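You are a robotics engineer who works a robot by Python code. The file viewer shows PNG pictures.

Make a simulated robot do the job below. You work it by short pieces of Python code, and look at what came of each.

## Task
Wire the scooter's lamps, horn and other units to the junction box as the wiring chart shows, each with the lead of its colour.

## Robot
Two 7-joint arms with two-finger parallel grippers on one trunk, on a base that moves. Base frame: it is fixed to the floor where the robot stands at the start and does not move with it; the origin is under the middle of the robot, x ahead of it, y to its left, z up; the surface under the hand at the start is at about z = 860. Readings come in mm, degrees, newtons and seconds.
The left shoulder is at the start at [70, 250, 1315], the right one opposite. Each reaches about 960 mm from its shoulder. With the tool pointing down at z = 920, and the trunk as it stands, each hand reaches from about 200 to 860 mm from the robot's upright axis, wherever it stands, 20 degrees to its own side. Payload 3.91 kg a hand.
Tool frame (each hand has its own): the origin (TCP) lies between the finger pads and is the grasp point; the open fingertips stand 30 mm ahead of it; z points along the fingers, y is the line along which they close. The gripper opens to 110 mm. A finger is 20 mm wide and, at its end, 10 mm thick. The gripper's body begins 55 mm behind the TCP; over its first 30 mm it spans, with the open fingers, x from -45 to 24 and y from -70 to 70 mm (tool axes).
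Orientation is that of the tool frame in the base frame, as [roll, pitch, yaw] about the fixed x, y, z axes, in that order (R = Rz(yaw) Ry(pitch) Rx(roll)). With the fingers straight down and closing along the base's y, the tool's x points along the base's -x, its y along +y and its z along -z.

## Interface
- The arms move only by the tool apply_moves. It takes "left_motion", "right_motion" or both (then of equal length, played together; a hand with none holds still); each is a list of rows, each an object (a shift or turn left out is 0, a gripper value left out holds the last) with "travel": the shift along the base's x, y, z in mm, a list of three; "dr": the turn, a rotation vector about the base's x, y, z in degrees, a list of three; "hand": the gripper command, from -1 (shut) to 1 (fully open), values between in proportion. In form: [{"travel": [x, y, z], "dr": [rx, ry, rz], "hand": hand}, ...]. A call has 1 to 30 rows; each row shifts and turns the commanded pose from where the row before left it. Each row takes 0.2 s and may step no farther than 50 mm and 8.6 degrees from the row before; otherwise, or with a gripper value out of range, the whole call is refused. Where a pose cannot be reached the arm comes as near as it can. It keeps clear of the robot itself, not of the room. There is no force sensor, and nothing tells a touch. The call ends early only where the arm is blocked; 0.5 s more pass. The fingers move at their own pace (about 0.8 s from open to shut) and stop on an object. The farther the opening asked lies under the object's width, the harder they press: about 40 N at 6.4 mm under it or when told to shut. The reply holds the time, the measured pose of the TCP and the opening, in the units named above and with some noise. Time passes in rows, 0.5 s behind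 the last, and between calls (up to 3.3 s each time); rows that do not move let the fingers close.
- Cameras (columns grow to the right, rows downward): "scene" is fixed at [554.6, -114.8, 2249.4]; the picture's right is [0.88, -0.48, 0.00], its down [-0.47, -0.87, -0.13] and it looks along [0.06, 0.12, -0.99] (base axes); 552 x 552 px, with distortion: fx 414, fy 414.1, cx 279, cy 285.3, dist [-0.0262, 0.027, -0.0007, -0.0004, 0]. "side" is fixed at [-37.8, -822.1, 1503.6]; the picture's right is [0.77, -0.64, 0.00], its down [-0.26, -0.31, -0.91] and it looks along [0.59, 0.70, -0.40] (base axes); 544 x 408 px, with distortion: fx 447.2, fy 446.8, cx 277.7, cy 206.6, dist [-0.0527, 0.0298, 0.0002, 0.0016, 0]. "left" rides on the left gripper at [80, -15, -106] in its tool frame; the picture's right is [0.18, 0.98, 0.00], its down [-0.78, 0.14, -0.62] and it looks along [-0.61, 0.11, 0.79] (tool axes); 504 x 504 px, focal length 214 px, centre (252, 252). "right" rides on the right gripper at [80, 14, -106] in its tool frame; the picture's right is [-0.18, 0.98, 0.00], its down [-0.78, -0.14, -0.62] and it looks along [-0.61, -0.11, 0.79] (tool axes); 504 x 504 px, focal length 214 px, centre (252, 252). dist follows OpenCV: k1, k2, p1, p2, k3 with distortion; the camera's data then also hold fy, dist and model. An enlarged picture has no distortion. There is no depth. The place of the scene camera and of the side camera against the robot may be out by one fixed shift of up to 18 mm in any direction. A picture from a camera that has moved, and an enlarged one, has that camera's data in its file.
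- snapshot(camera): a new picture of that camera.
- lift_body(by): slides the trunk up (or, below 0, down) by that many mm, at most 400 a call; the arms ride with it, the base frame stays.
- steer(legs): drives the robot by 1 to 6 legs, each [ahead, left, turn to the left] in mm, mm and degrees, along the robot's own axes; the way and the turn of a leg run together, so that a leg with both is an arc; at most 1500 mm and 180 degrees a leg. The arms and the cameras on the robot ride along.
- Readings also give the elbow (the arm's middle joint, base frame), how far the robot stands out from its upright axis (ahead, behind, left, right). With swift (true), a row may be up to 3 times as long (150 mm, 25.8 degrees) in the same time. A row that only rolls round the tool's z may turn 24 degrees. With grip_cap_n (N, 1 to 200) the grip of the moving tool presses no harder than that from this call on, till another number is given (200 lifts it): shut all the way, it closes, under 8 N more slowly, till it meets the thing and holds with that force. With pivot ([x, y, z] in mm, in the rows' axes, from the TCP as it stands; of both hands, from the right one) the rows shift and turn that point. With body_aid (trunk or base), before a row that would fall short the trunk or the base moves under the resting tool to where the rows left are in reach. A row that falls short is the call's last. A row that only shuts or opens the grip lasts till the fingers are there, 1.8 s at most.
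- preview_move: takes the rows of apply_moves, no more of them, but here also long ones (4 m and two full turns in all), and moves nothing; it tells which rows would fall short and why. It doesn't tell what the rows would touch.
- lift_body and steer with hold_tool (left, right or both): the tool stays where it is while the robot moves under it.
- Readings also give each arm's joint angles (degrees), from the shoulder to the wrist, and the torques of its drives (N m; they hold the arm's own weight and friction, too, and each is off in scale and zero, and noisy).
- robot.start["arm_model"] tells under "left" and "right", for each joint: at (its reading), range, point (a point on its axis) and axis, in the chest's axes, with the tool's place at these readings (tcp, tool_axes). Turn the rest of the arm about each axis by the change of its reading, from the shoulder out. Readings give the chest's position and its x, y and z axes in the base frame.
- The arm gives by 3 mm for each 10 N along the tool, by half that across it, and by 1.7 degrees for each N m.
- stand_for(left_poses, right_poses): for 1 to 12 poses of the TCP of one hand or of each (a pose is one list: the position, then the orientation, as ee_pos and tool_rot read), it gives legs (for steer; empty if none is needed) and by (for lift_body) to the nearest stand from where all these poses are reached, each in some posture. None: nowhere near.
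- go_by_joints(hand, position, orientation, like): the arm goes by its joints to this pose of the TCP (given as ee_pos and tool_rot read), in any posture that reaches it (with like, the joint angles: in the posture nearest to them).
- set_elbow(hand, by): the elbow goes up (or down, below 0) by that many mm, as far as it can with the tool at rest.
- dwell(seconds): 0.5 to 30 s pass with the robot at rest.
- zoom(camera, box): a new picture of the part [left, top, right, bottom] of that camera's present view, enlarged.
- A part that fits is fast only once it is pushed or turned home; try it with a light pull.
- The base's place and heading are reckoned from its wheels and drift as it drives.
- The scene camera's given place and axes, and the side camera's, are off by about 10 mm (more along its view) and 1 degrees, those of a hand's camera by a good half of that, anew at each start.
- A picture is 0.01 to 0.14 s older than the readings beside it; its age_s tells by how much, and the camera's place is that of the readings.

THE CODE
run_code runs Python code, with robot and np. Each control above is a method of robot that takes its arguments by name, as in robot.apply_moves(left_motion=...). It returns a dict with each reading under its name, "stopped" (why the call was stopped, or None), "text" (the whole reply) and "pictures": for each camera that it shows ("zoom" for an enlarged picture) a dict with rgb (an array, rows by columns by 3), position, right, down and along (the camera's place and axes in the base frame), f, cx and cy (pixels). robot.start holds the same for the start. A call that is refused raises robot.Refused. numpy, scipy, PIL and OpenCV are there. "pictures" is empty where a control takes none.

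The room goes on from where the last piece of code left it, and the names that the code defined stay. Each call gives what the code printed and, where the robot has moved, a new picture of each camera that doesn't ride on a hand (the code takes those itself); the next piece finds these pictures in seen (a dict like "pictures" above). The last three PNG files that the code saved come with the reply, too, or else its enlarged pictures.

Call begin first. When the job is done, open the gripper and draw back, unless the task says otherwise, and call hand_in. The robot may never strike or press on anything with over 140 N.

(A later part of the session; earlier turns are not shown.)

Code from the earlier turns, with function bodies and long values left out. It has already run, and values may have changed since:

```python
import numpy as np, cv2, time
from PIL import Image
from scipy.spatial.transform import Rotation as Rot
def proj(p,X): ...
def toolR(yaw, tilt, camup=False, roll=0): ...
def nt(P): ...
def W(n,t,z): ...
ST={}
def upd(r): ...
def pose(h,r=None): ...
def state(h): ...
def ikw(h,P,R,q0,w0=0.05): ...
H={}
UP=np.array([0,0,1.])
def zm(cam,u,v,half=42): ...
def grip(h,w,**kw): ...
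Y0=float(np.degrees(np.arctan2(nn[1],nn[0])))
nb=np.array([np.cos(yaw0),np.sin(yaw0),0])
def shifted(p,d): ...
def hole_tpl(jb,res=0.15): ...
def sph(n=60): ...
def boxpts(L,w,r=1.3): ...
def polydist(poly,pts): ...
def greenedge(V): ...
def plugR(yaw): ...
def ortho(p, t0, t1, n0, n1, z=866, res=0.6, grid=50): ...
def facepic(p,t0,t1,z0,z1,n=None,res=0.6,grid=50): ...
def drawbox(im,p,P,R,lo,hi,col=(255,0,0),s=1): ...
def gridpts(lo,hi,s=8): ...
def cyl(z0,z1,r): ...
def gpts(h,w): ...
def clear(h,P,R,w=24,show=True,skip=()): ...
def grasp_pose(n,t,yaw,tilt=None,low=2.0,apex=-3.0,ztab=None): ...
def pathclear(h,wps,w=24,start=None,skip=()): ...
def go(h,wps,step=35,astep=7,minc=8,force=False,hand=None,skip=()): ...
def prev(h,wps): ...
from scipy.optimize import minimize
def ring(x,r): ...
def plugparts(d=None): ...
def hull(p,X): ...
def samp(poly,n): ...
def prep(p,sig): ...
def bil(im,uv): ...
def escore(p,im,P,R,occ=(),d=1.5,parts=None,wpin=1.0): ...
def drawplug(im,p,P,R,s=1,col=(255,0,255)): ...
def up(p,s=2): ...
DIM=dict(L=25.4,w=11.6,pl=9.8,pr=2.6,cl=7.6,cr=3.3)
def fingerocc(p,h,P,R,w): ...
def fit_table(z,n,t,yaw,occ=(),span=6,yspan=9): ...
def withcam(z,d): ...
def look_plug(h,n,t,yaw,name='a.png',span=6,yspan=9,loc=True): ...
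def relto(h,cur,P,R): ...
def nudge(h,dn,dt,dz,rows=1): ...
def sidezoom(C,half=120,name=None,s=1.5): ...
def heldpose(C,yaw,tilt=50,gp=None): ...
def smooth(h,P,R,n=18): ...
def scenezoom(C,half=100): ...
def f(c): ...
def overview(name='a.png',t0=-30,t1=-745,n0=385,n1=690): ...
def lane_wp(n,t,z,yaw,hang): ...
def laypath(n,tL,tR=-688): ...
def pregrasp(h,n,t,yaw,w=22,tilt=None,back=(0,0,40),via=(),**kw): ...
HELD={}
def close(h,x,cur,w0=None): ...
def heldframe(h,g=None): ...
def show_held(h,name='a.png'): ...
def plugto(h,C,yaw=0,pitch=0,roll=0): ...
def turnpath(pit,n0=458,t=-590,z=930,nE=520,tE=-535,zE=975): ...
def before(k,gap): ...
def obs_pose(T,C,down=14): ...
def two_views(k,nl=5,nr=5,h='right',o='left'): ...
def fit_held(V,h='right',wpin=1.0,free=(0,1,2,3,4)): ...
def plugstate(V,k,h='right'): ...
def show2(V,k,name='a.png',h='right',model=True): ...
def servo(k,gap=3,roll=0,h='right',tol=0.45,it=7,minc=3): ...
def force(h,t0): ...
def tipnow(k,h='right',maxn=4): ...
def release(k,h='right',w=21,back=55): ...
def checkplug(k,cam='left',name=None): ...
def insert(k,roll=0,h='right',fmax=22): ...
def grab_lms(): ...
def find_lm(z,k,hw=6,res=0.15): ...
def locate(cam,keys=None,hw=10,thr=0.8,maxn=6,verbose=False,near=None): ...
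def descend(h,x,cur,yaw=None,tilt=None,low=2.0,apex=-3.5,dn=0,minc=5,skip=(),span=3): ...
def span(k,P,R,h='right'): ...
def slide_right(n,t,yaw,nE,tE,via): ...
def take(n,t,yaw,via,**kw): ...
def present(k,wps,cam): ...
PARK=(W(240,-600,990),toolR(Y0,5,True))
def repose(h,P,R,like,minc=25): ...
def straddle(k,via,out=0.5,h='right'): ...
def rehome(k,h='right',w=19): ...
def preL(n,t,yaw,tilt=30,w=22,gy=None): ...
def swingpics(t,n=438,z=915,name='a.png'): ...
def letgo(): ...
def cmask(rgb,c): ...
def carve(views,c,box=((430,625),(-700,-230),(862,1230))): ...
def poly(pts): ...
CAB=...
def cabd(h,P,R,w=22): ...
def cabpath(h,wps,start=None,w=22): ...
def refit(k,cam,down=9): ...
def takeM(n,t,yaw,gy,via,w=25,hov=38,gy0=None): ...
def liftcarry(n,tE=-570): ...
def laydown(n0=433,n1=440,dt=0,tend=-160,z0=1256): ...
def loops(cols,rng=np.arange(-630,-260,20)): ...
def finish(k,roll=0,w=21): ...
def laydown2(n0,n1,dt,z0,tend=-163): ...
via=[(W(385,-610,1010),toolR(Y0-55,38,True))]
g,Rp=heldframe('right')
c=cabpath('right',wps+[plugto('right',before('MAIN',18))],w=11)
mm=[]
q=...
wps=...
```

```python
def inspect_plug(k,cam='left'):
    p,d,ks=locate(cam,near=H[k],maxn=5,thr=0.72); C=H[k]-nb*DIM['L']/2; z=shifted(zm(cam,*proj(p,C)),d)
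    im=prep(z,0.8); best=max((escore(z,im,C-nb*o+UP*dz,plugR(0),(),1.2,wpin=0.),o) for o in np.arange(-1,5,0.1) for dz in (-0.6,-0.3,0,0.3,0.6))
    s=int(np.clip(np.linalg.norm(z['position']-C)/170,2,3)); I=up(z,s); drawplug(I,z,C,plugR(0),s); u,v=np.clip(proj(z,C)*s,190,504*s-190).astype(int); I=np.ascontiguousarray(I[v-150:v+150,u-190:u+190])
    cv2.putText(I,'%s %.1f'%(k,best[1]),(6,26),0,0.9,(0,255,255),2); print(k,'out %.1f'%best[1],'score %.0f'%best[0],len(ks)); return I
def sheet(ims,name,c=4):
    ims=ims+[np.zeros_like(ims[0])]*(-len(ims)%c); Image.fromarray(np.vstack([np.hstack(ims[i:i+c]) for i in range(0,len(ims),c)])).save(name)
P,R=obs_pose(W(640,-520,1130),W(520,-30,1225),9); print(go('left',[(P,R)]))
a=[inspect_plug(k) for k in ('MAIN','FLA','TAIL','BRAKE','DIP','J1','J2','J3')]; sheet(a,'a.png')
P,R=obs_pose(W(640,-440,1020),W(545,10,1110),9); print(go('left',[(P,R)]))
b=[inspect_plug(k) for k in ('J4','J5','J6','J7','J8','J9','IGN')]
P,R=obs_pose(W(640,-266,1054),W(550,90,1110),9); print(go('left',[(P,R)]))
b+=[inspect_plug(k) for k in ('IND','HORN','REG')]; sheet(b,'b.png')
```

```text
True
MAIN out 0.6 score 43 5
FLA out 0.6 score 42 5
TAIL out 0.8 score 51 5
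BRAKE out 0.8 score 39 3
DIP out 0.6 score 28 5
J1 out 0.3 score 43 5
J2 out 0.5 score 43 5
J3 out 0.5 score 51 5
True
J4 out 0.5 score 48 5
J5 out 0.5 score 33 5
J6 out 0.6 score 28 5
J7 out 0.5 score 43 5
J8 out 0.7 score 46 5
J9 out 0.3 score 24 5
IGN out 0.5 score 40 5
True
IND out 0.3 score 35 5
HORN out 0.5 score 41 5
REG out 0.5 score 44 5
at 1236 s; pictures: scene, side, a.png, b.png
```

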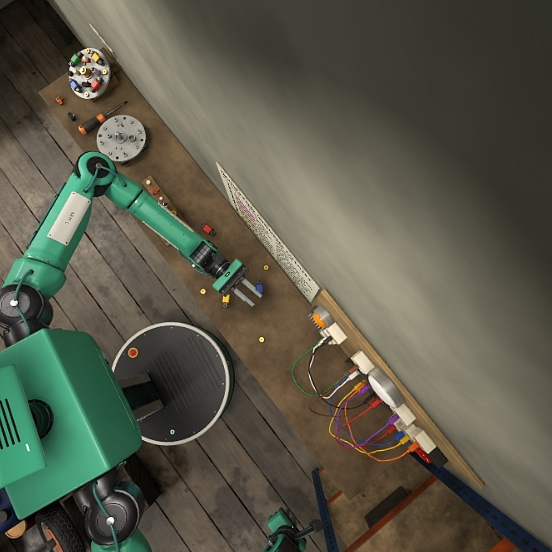

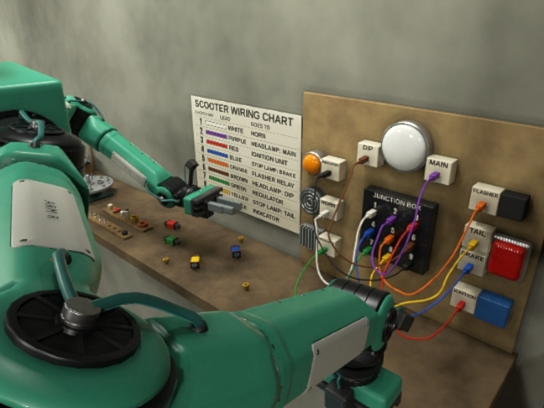

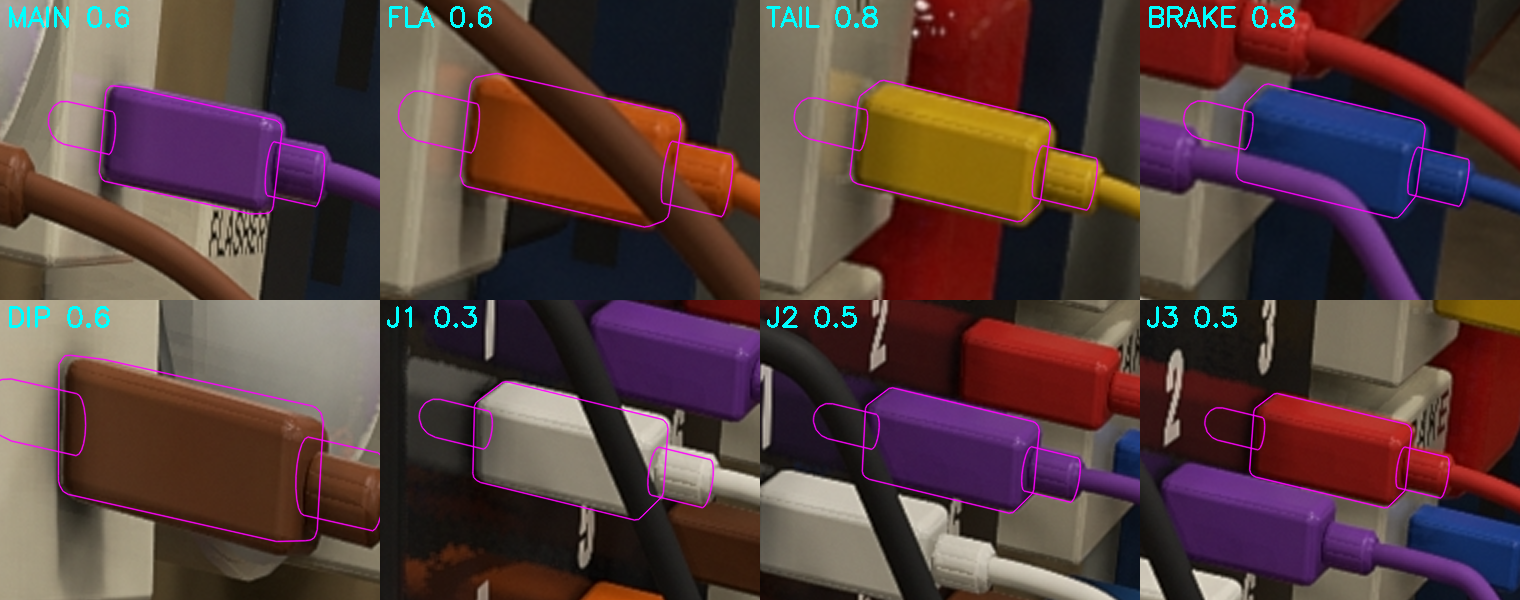

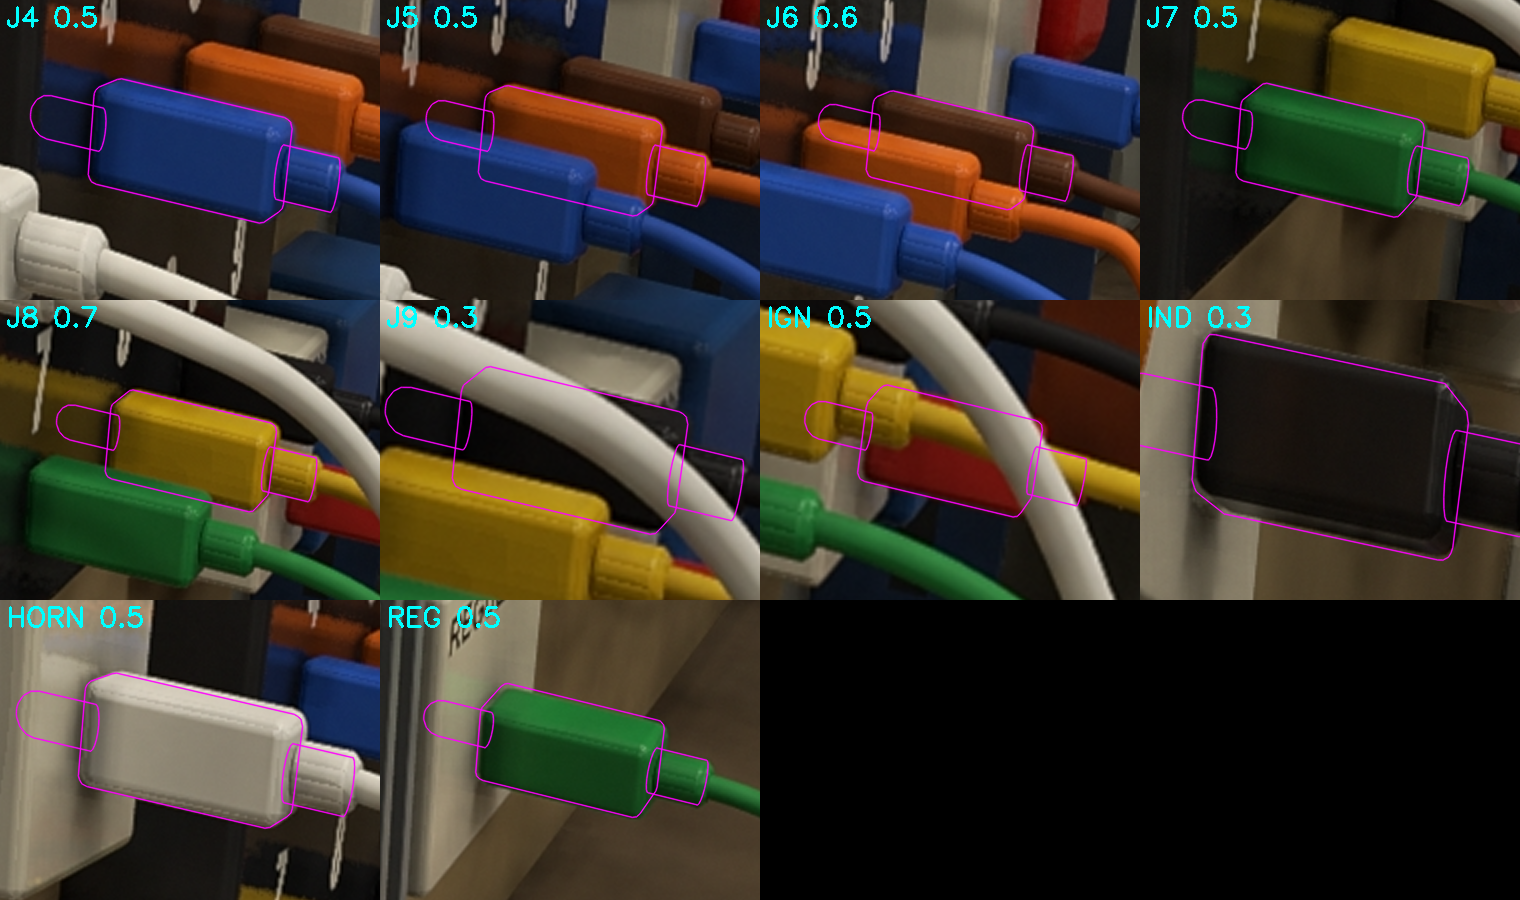

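```python
def fitplug(k,cam='left'):
    p,d,ks=locate(cam,near=H[k],maxn=5,thr=0.72); C=H[k]-nb*DIM['L']/2; z=shifted(zm(cam,*proj(p,C)),d); im=prep(z,0.8)
    def frame(x):
        Rw=Rot.from_euler('ZYX',[Y0,-x[2],0],degrees=True).as_matrix(); return H[k]-nb*x[0]+UP*x[1]-Rw[:,0]*DIM['L']/2,Rw
    s=min((minimize(lambda x:-escore(z,im,*frame(x),(),1.2,wpin=0.),x0,method='Nelder-Mead',options=dict(initial_simplex=np.array(x0)+np.vstack([np.zeros(3),np.diag([.3,.3,1])]))) for x0 in ([.5,0,0],[.6,-.2,2],[.5,0,-2])),key=lambda s:s.fun)
    print(k,'out,dz,pitch',s.x.round(1),round(-s.fun)); I=up(z,3); drawplug(I,z,C,plugR(0),3); u,v=np.clip(proj(z,C)*3,250,1262).astype(int); return I[v-200:v+200,u-250:u+250]
P,R=obs_pose(H['DIP'],W(545,-5,1235),9); print(go('left',[(P,R)])); a=[fitplug('DIP'),fitplug('MAIN')]
P,R=obs_pose(H['IND'],W(545,75,1185),9); print(go('left',[(P,R)])); a+=[fitplug('IND')]
P,R=obs_pose(H['J9'],W(540,-10,1145),9); print(go('left',[(P,R)])); a+=[fitplug('J9'),fitplug('J6')]
P,R=obs_pose(H['IGN'],W(500,20,1030),5); print(go('left',[(P,R)])); a+=[fitplug('IGN')]
sheet(a,'a.png',3)
```

```text
True
DIP out,dz,pitch [ 0.6 -0.4  1.7] 38
MAIN out,dz,pitch [ 0.7  0.2 -1.1] 45
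True
IND out,dz,pitch [ 0.4  0.1 -0. ] 33
True
J9 out,dz,pitch [ 0.4  0.  -0.4] 43
J6 out,dz,pitch [0.7 0.3 0.8] 31
NOT CLEAR {'fing': (59.0, 'spacer'), 'body': (15.9, 'trY'), 'wrist': (5.4, 'sp3'), 'cam': (136.0, 'trY')}
False
IGN out,dz,pitch [ 0.9  0.2 -0.1] 40
at 1240 s; pictures: scene, side, a.png
```

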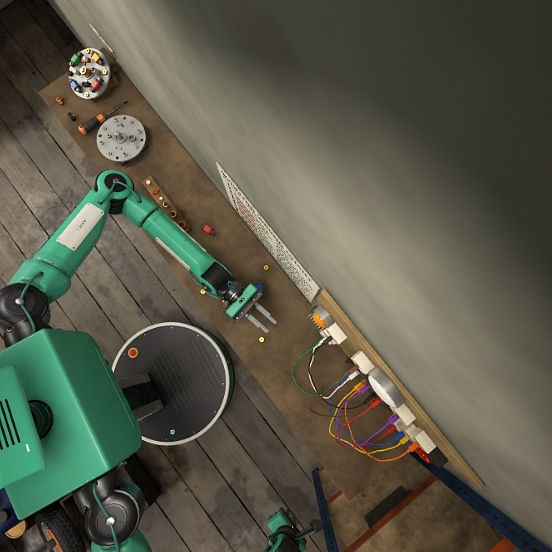

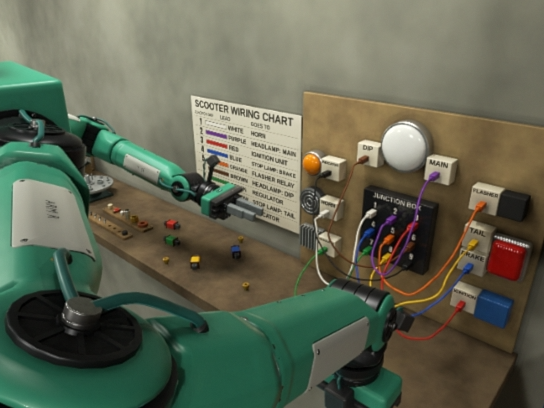

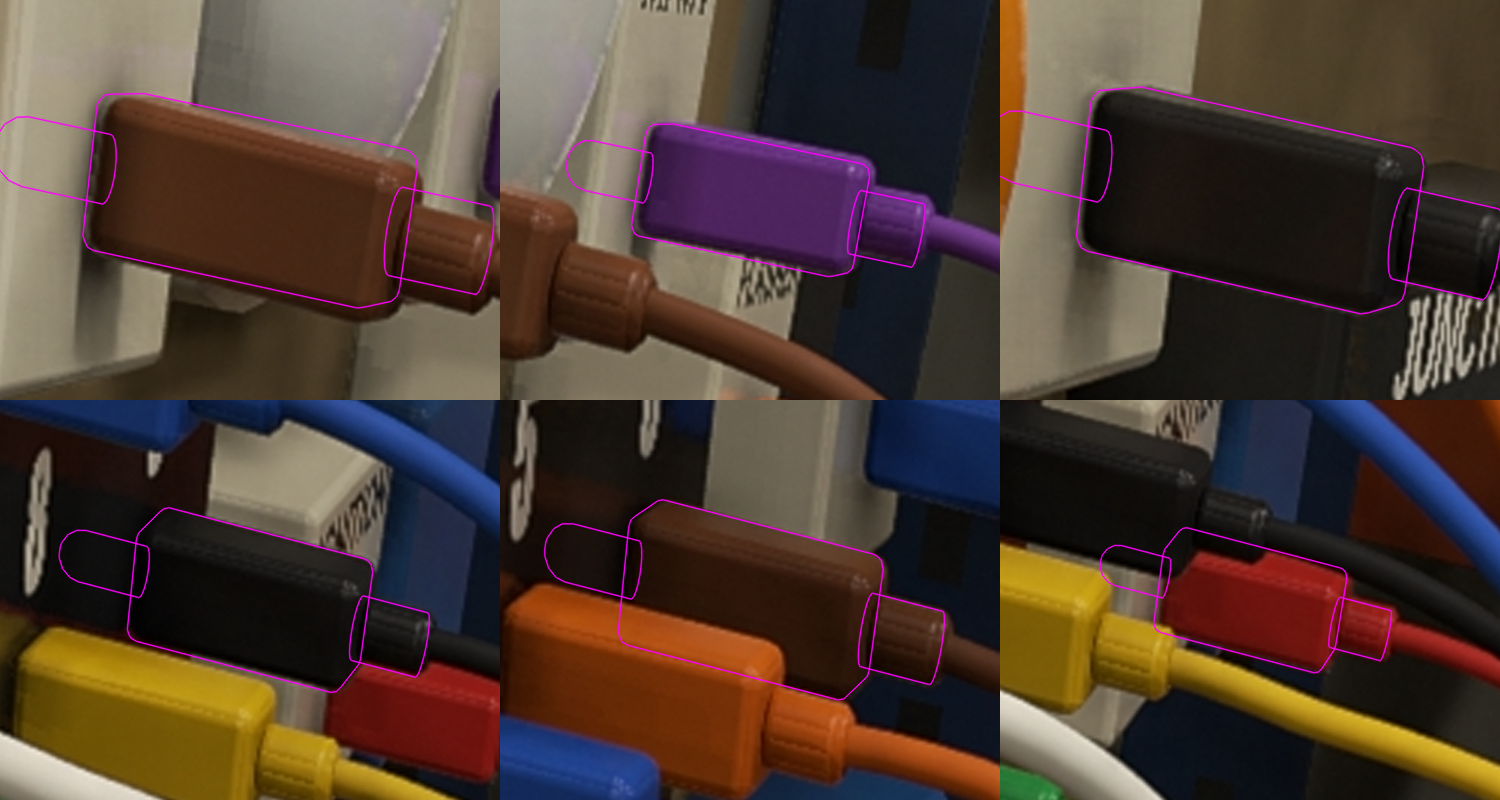

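```python
for h in ('left','right'):
    p,R=pose(h)
    print(h, np.round(nt(p),1), np.round(R,2))
```

```text
left [ 537.6 -110.  1051.6] [[ 0.04 -0.94  0.33]
 [-0.12 -0.34 -0.93]
 [ 0.99  0.   -0.13]]
right [ 240.7 -601.4  990.2] [[ 0.98  0.16  0.09]
 [ 0.16 -0.99  0.01]
 [ 0.09  0.   -1.  ]]
at 1240 s; pictures: none, as the robot has not moved
```

```python
ok=go('left',[obs_pose(H['HORN'],W(450,200,1200),9)]); print(ok); state('left'); state('right')
overview('a.png')
print(list(H.keys()))
for k in H: print(k, nt(H[k]).round(0))
z=sidezoom(W(651,-400,1060),150,'b.png',2)
```

```text
True
left nt [ 464.6  104.  1110.6] rot [-179.8  -83.1  -60.8] w 23.9 q [  61.   77.  -95.  133. -117.  -12.   -1.] elb [ 262.  605. 1265.] chest [2.7, -0.2, 1317.2]
right nt [ 240.3 -600.7  990.6] rot [179.9  -5.3   9.3] w 18.6 q [  76.  105. -103.  121. -102.   61.    9.] elb [-113. -630. 1333.] chest [2.7, -0.2, 1317.2]
['DIP', 'MAIN', 'FLA', 'TAIL', 'BRAKE', 'IND', 'HORN', 'REG', 'J1', 'J2', 'J3', 'J4', 'J5', 'J6', 'J7', 'J8', 'J9', 'IGN']
DIP [ 651. -359. 1209.]
MAIN [ 651. -513. 1209.]
FLA [ 651. -606. 1174.]
TAIL [ 651. -606. 1095.]
BRAKE [ 651. -606. 1043.]
IND [ 651. -266. 1154.]
HORN [ 651. -266. 1054.]
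REG [ 651. -266.  955.]
J1 [ 651. -388. 1092.]
J2 [ 651. -436. 1092.]
J3 [ 651. -484. 1092.]
J4 [ 651. -388. 1046.]
J5 [ 651. -436. 1046.]
J6 [ 651. -484. 1046.]
J7 [ 651. -388. 1000.]
J8 [ 651. -436. 1000.]
J9 [ 651. -484. 1000.]
IGN [ 651. -606.  955.]
at 1242 s; pictures: scene, side, a.png, b.png
```

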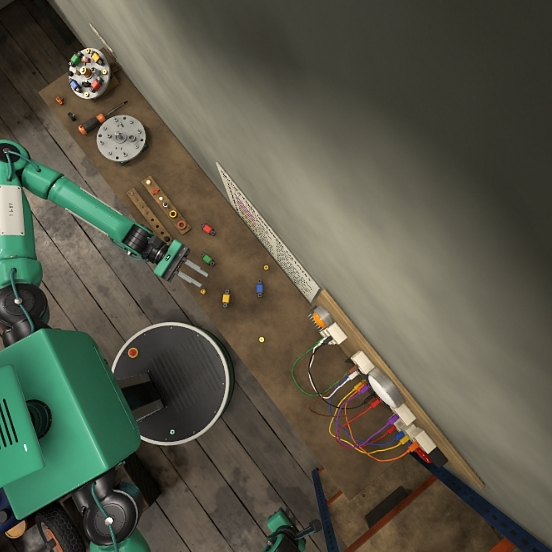

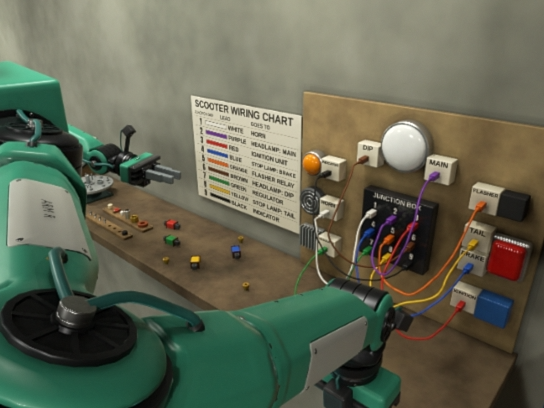

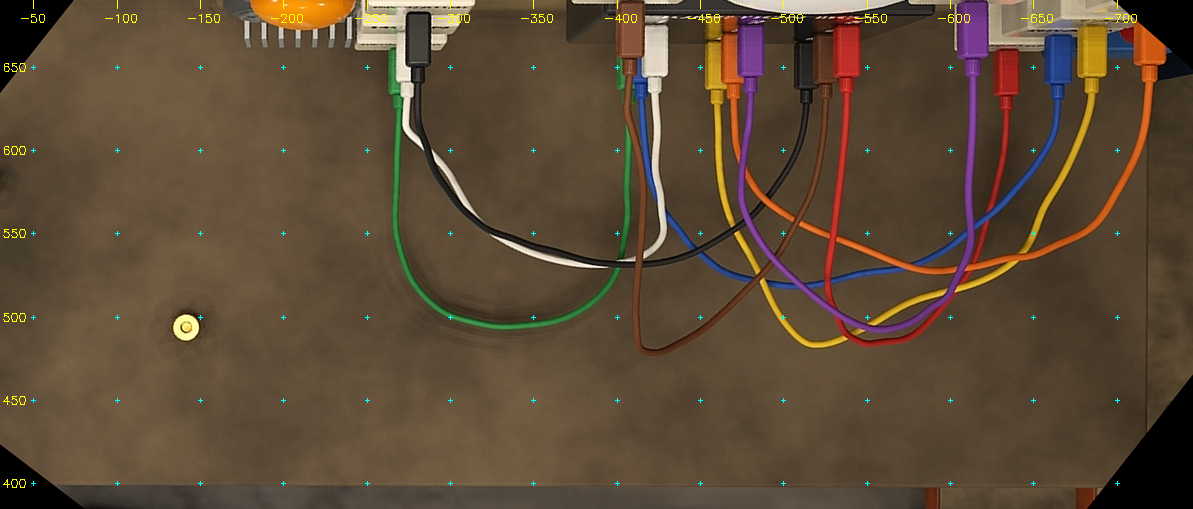

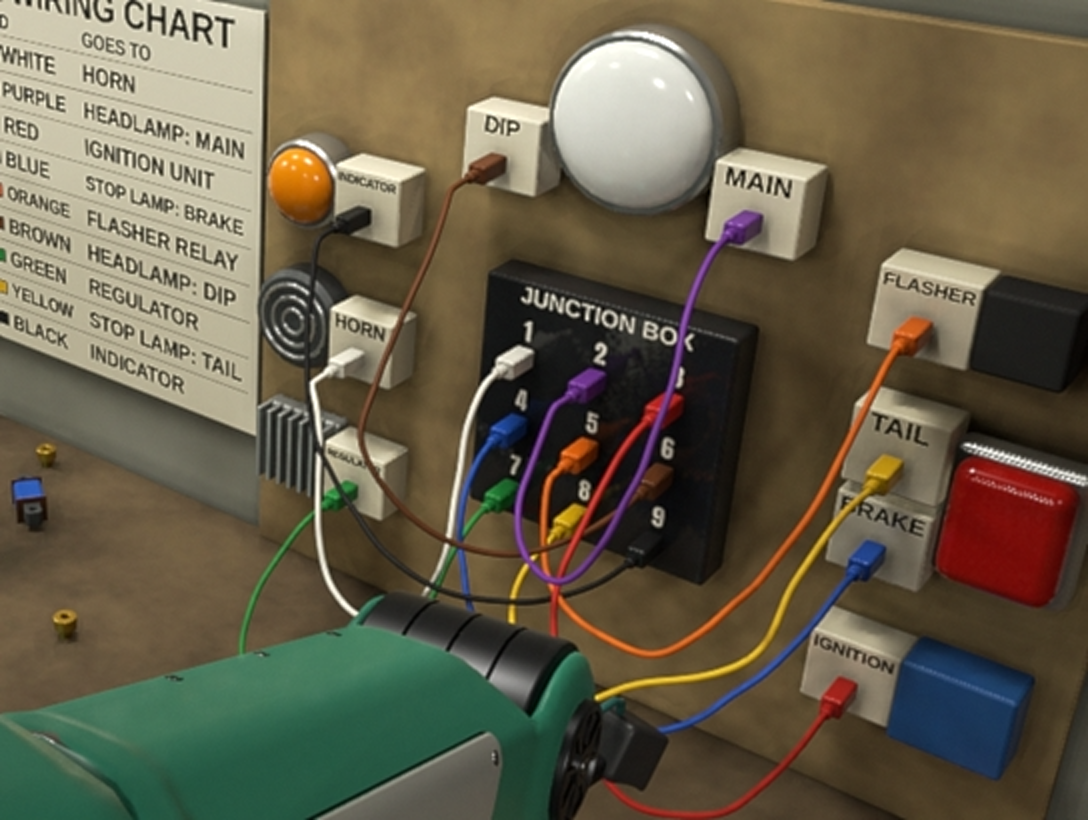

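```python
grip('left',110); grip('right',110)
upd(robot.dwell(seconds=5))
state('left'); state('right')
r=robot.zoom(camera='side',box=[180,85,320,225]); Image.fromarray(up(r['pictures']['zoom'],1.6)).save('a.png')
ims=[]
for k in ['DIP','MAIN','IND','HORN','REG','FLA','TAIL','BRAKE','IGN','J1','J2','J3','J4','J5','J6','J7','J8','J9']:
    z=sidezoom(H[k]-nb*12,22)
    im=np.array(Image.fromarray(z['rgb']).resize((240,240)))
    ims.append(im)
rows=[np.hstack(ims[i:i+6]) for i in range(0,18,6)]
Image.fromarray(np.vstack(rows)).save('b.png')
```

```text
left nt [ 465.2  104.3 1110.7] rot [179.9 -83.2 -60.6] w 109.7 q [  61.   77.  -95.  133. -117.  -12.   -1.] elb [ 262.  601. 1267.] chest [2.3, -0.9, 1317.2]
right nt [ 242.3 -602.2  990. ] rot [180.   -5.1   9.3] w 110.1 q [  76.  105. -103.  121. -102.   61.    9.] elb [-113. -632. 1334.] chest [2.3, -0.9, 1317.2]
at 1250 s; pictures: scene, side, a.png, b.png
```

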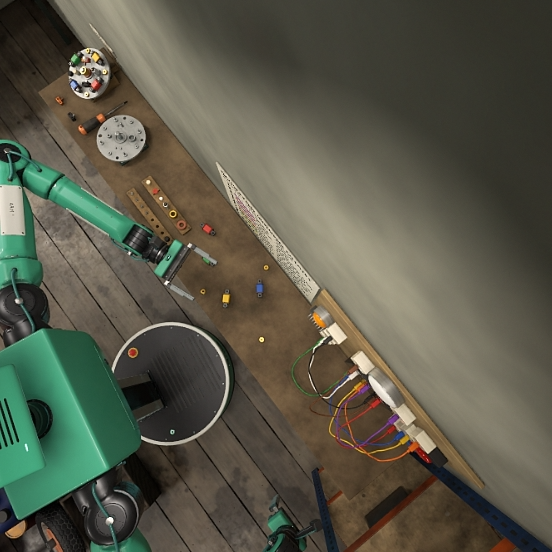

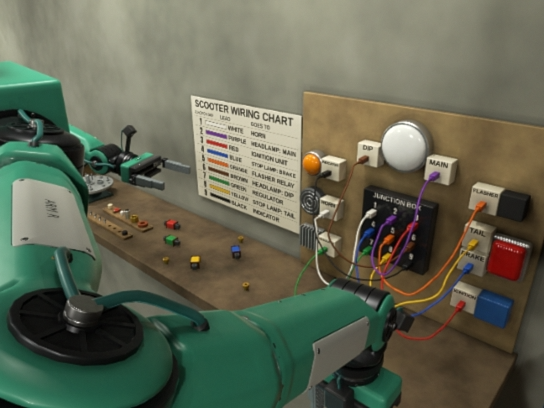

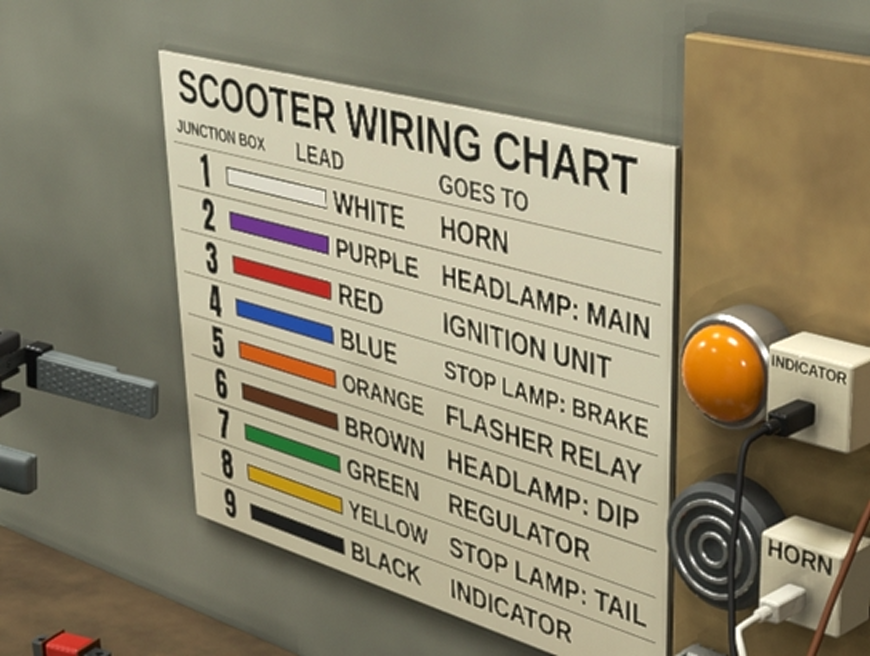

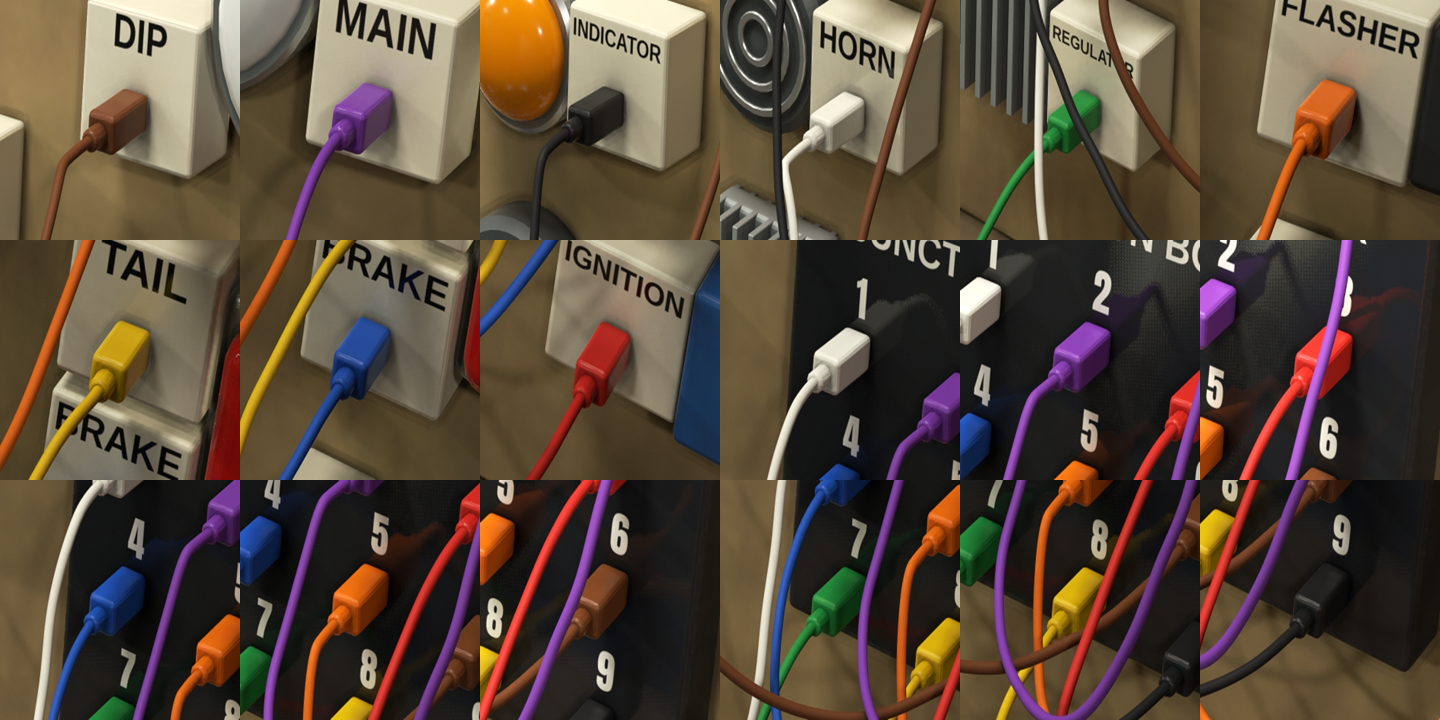

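Request:
hand_in()

```text
Handed in.
```

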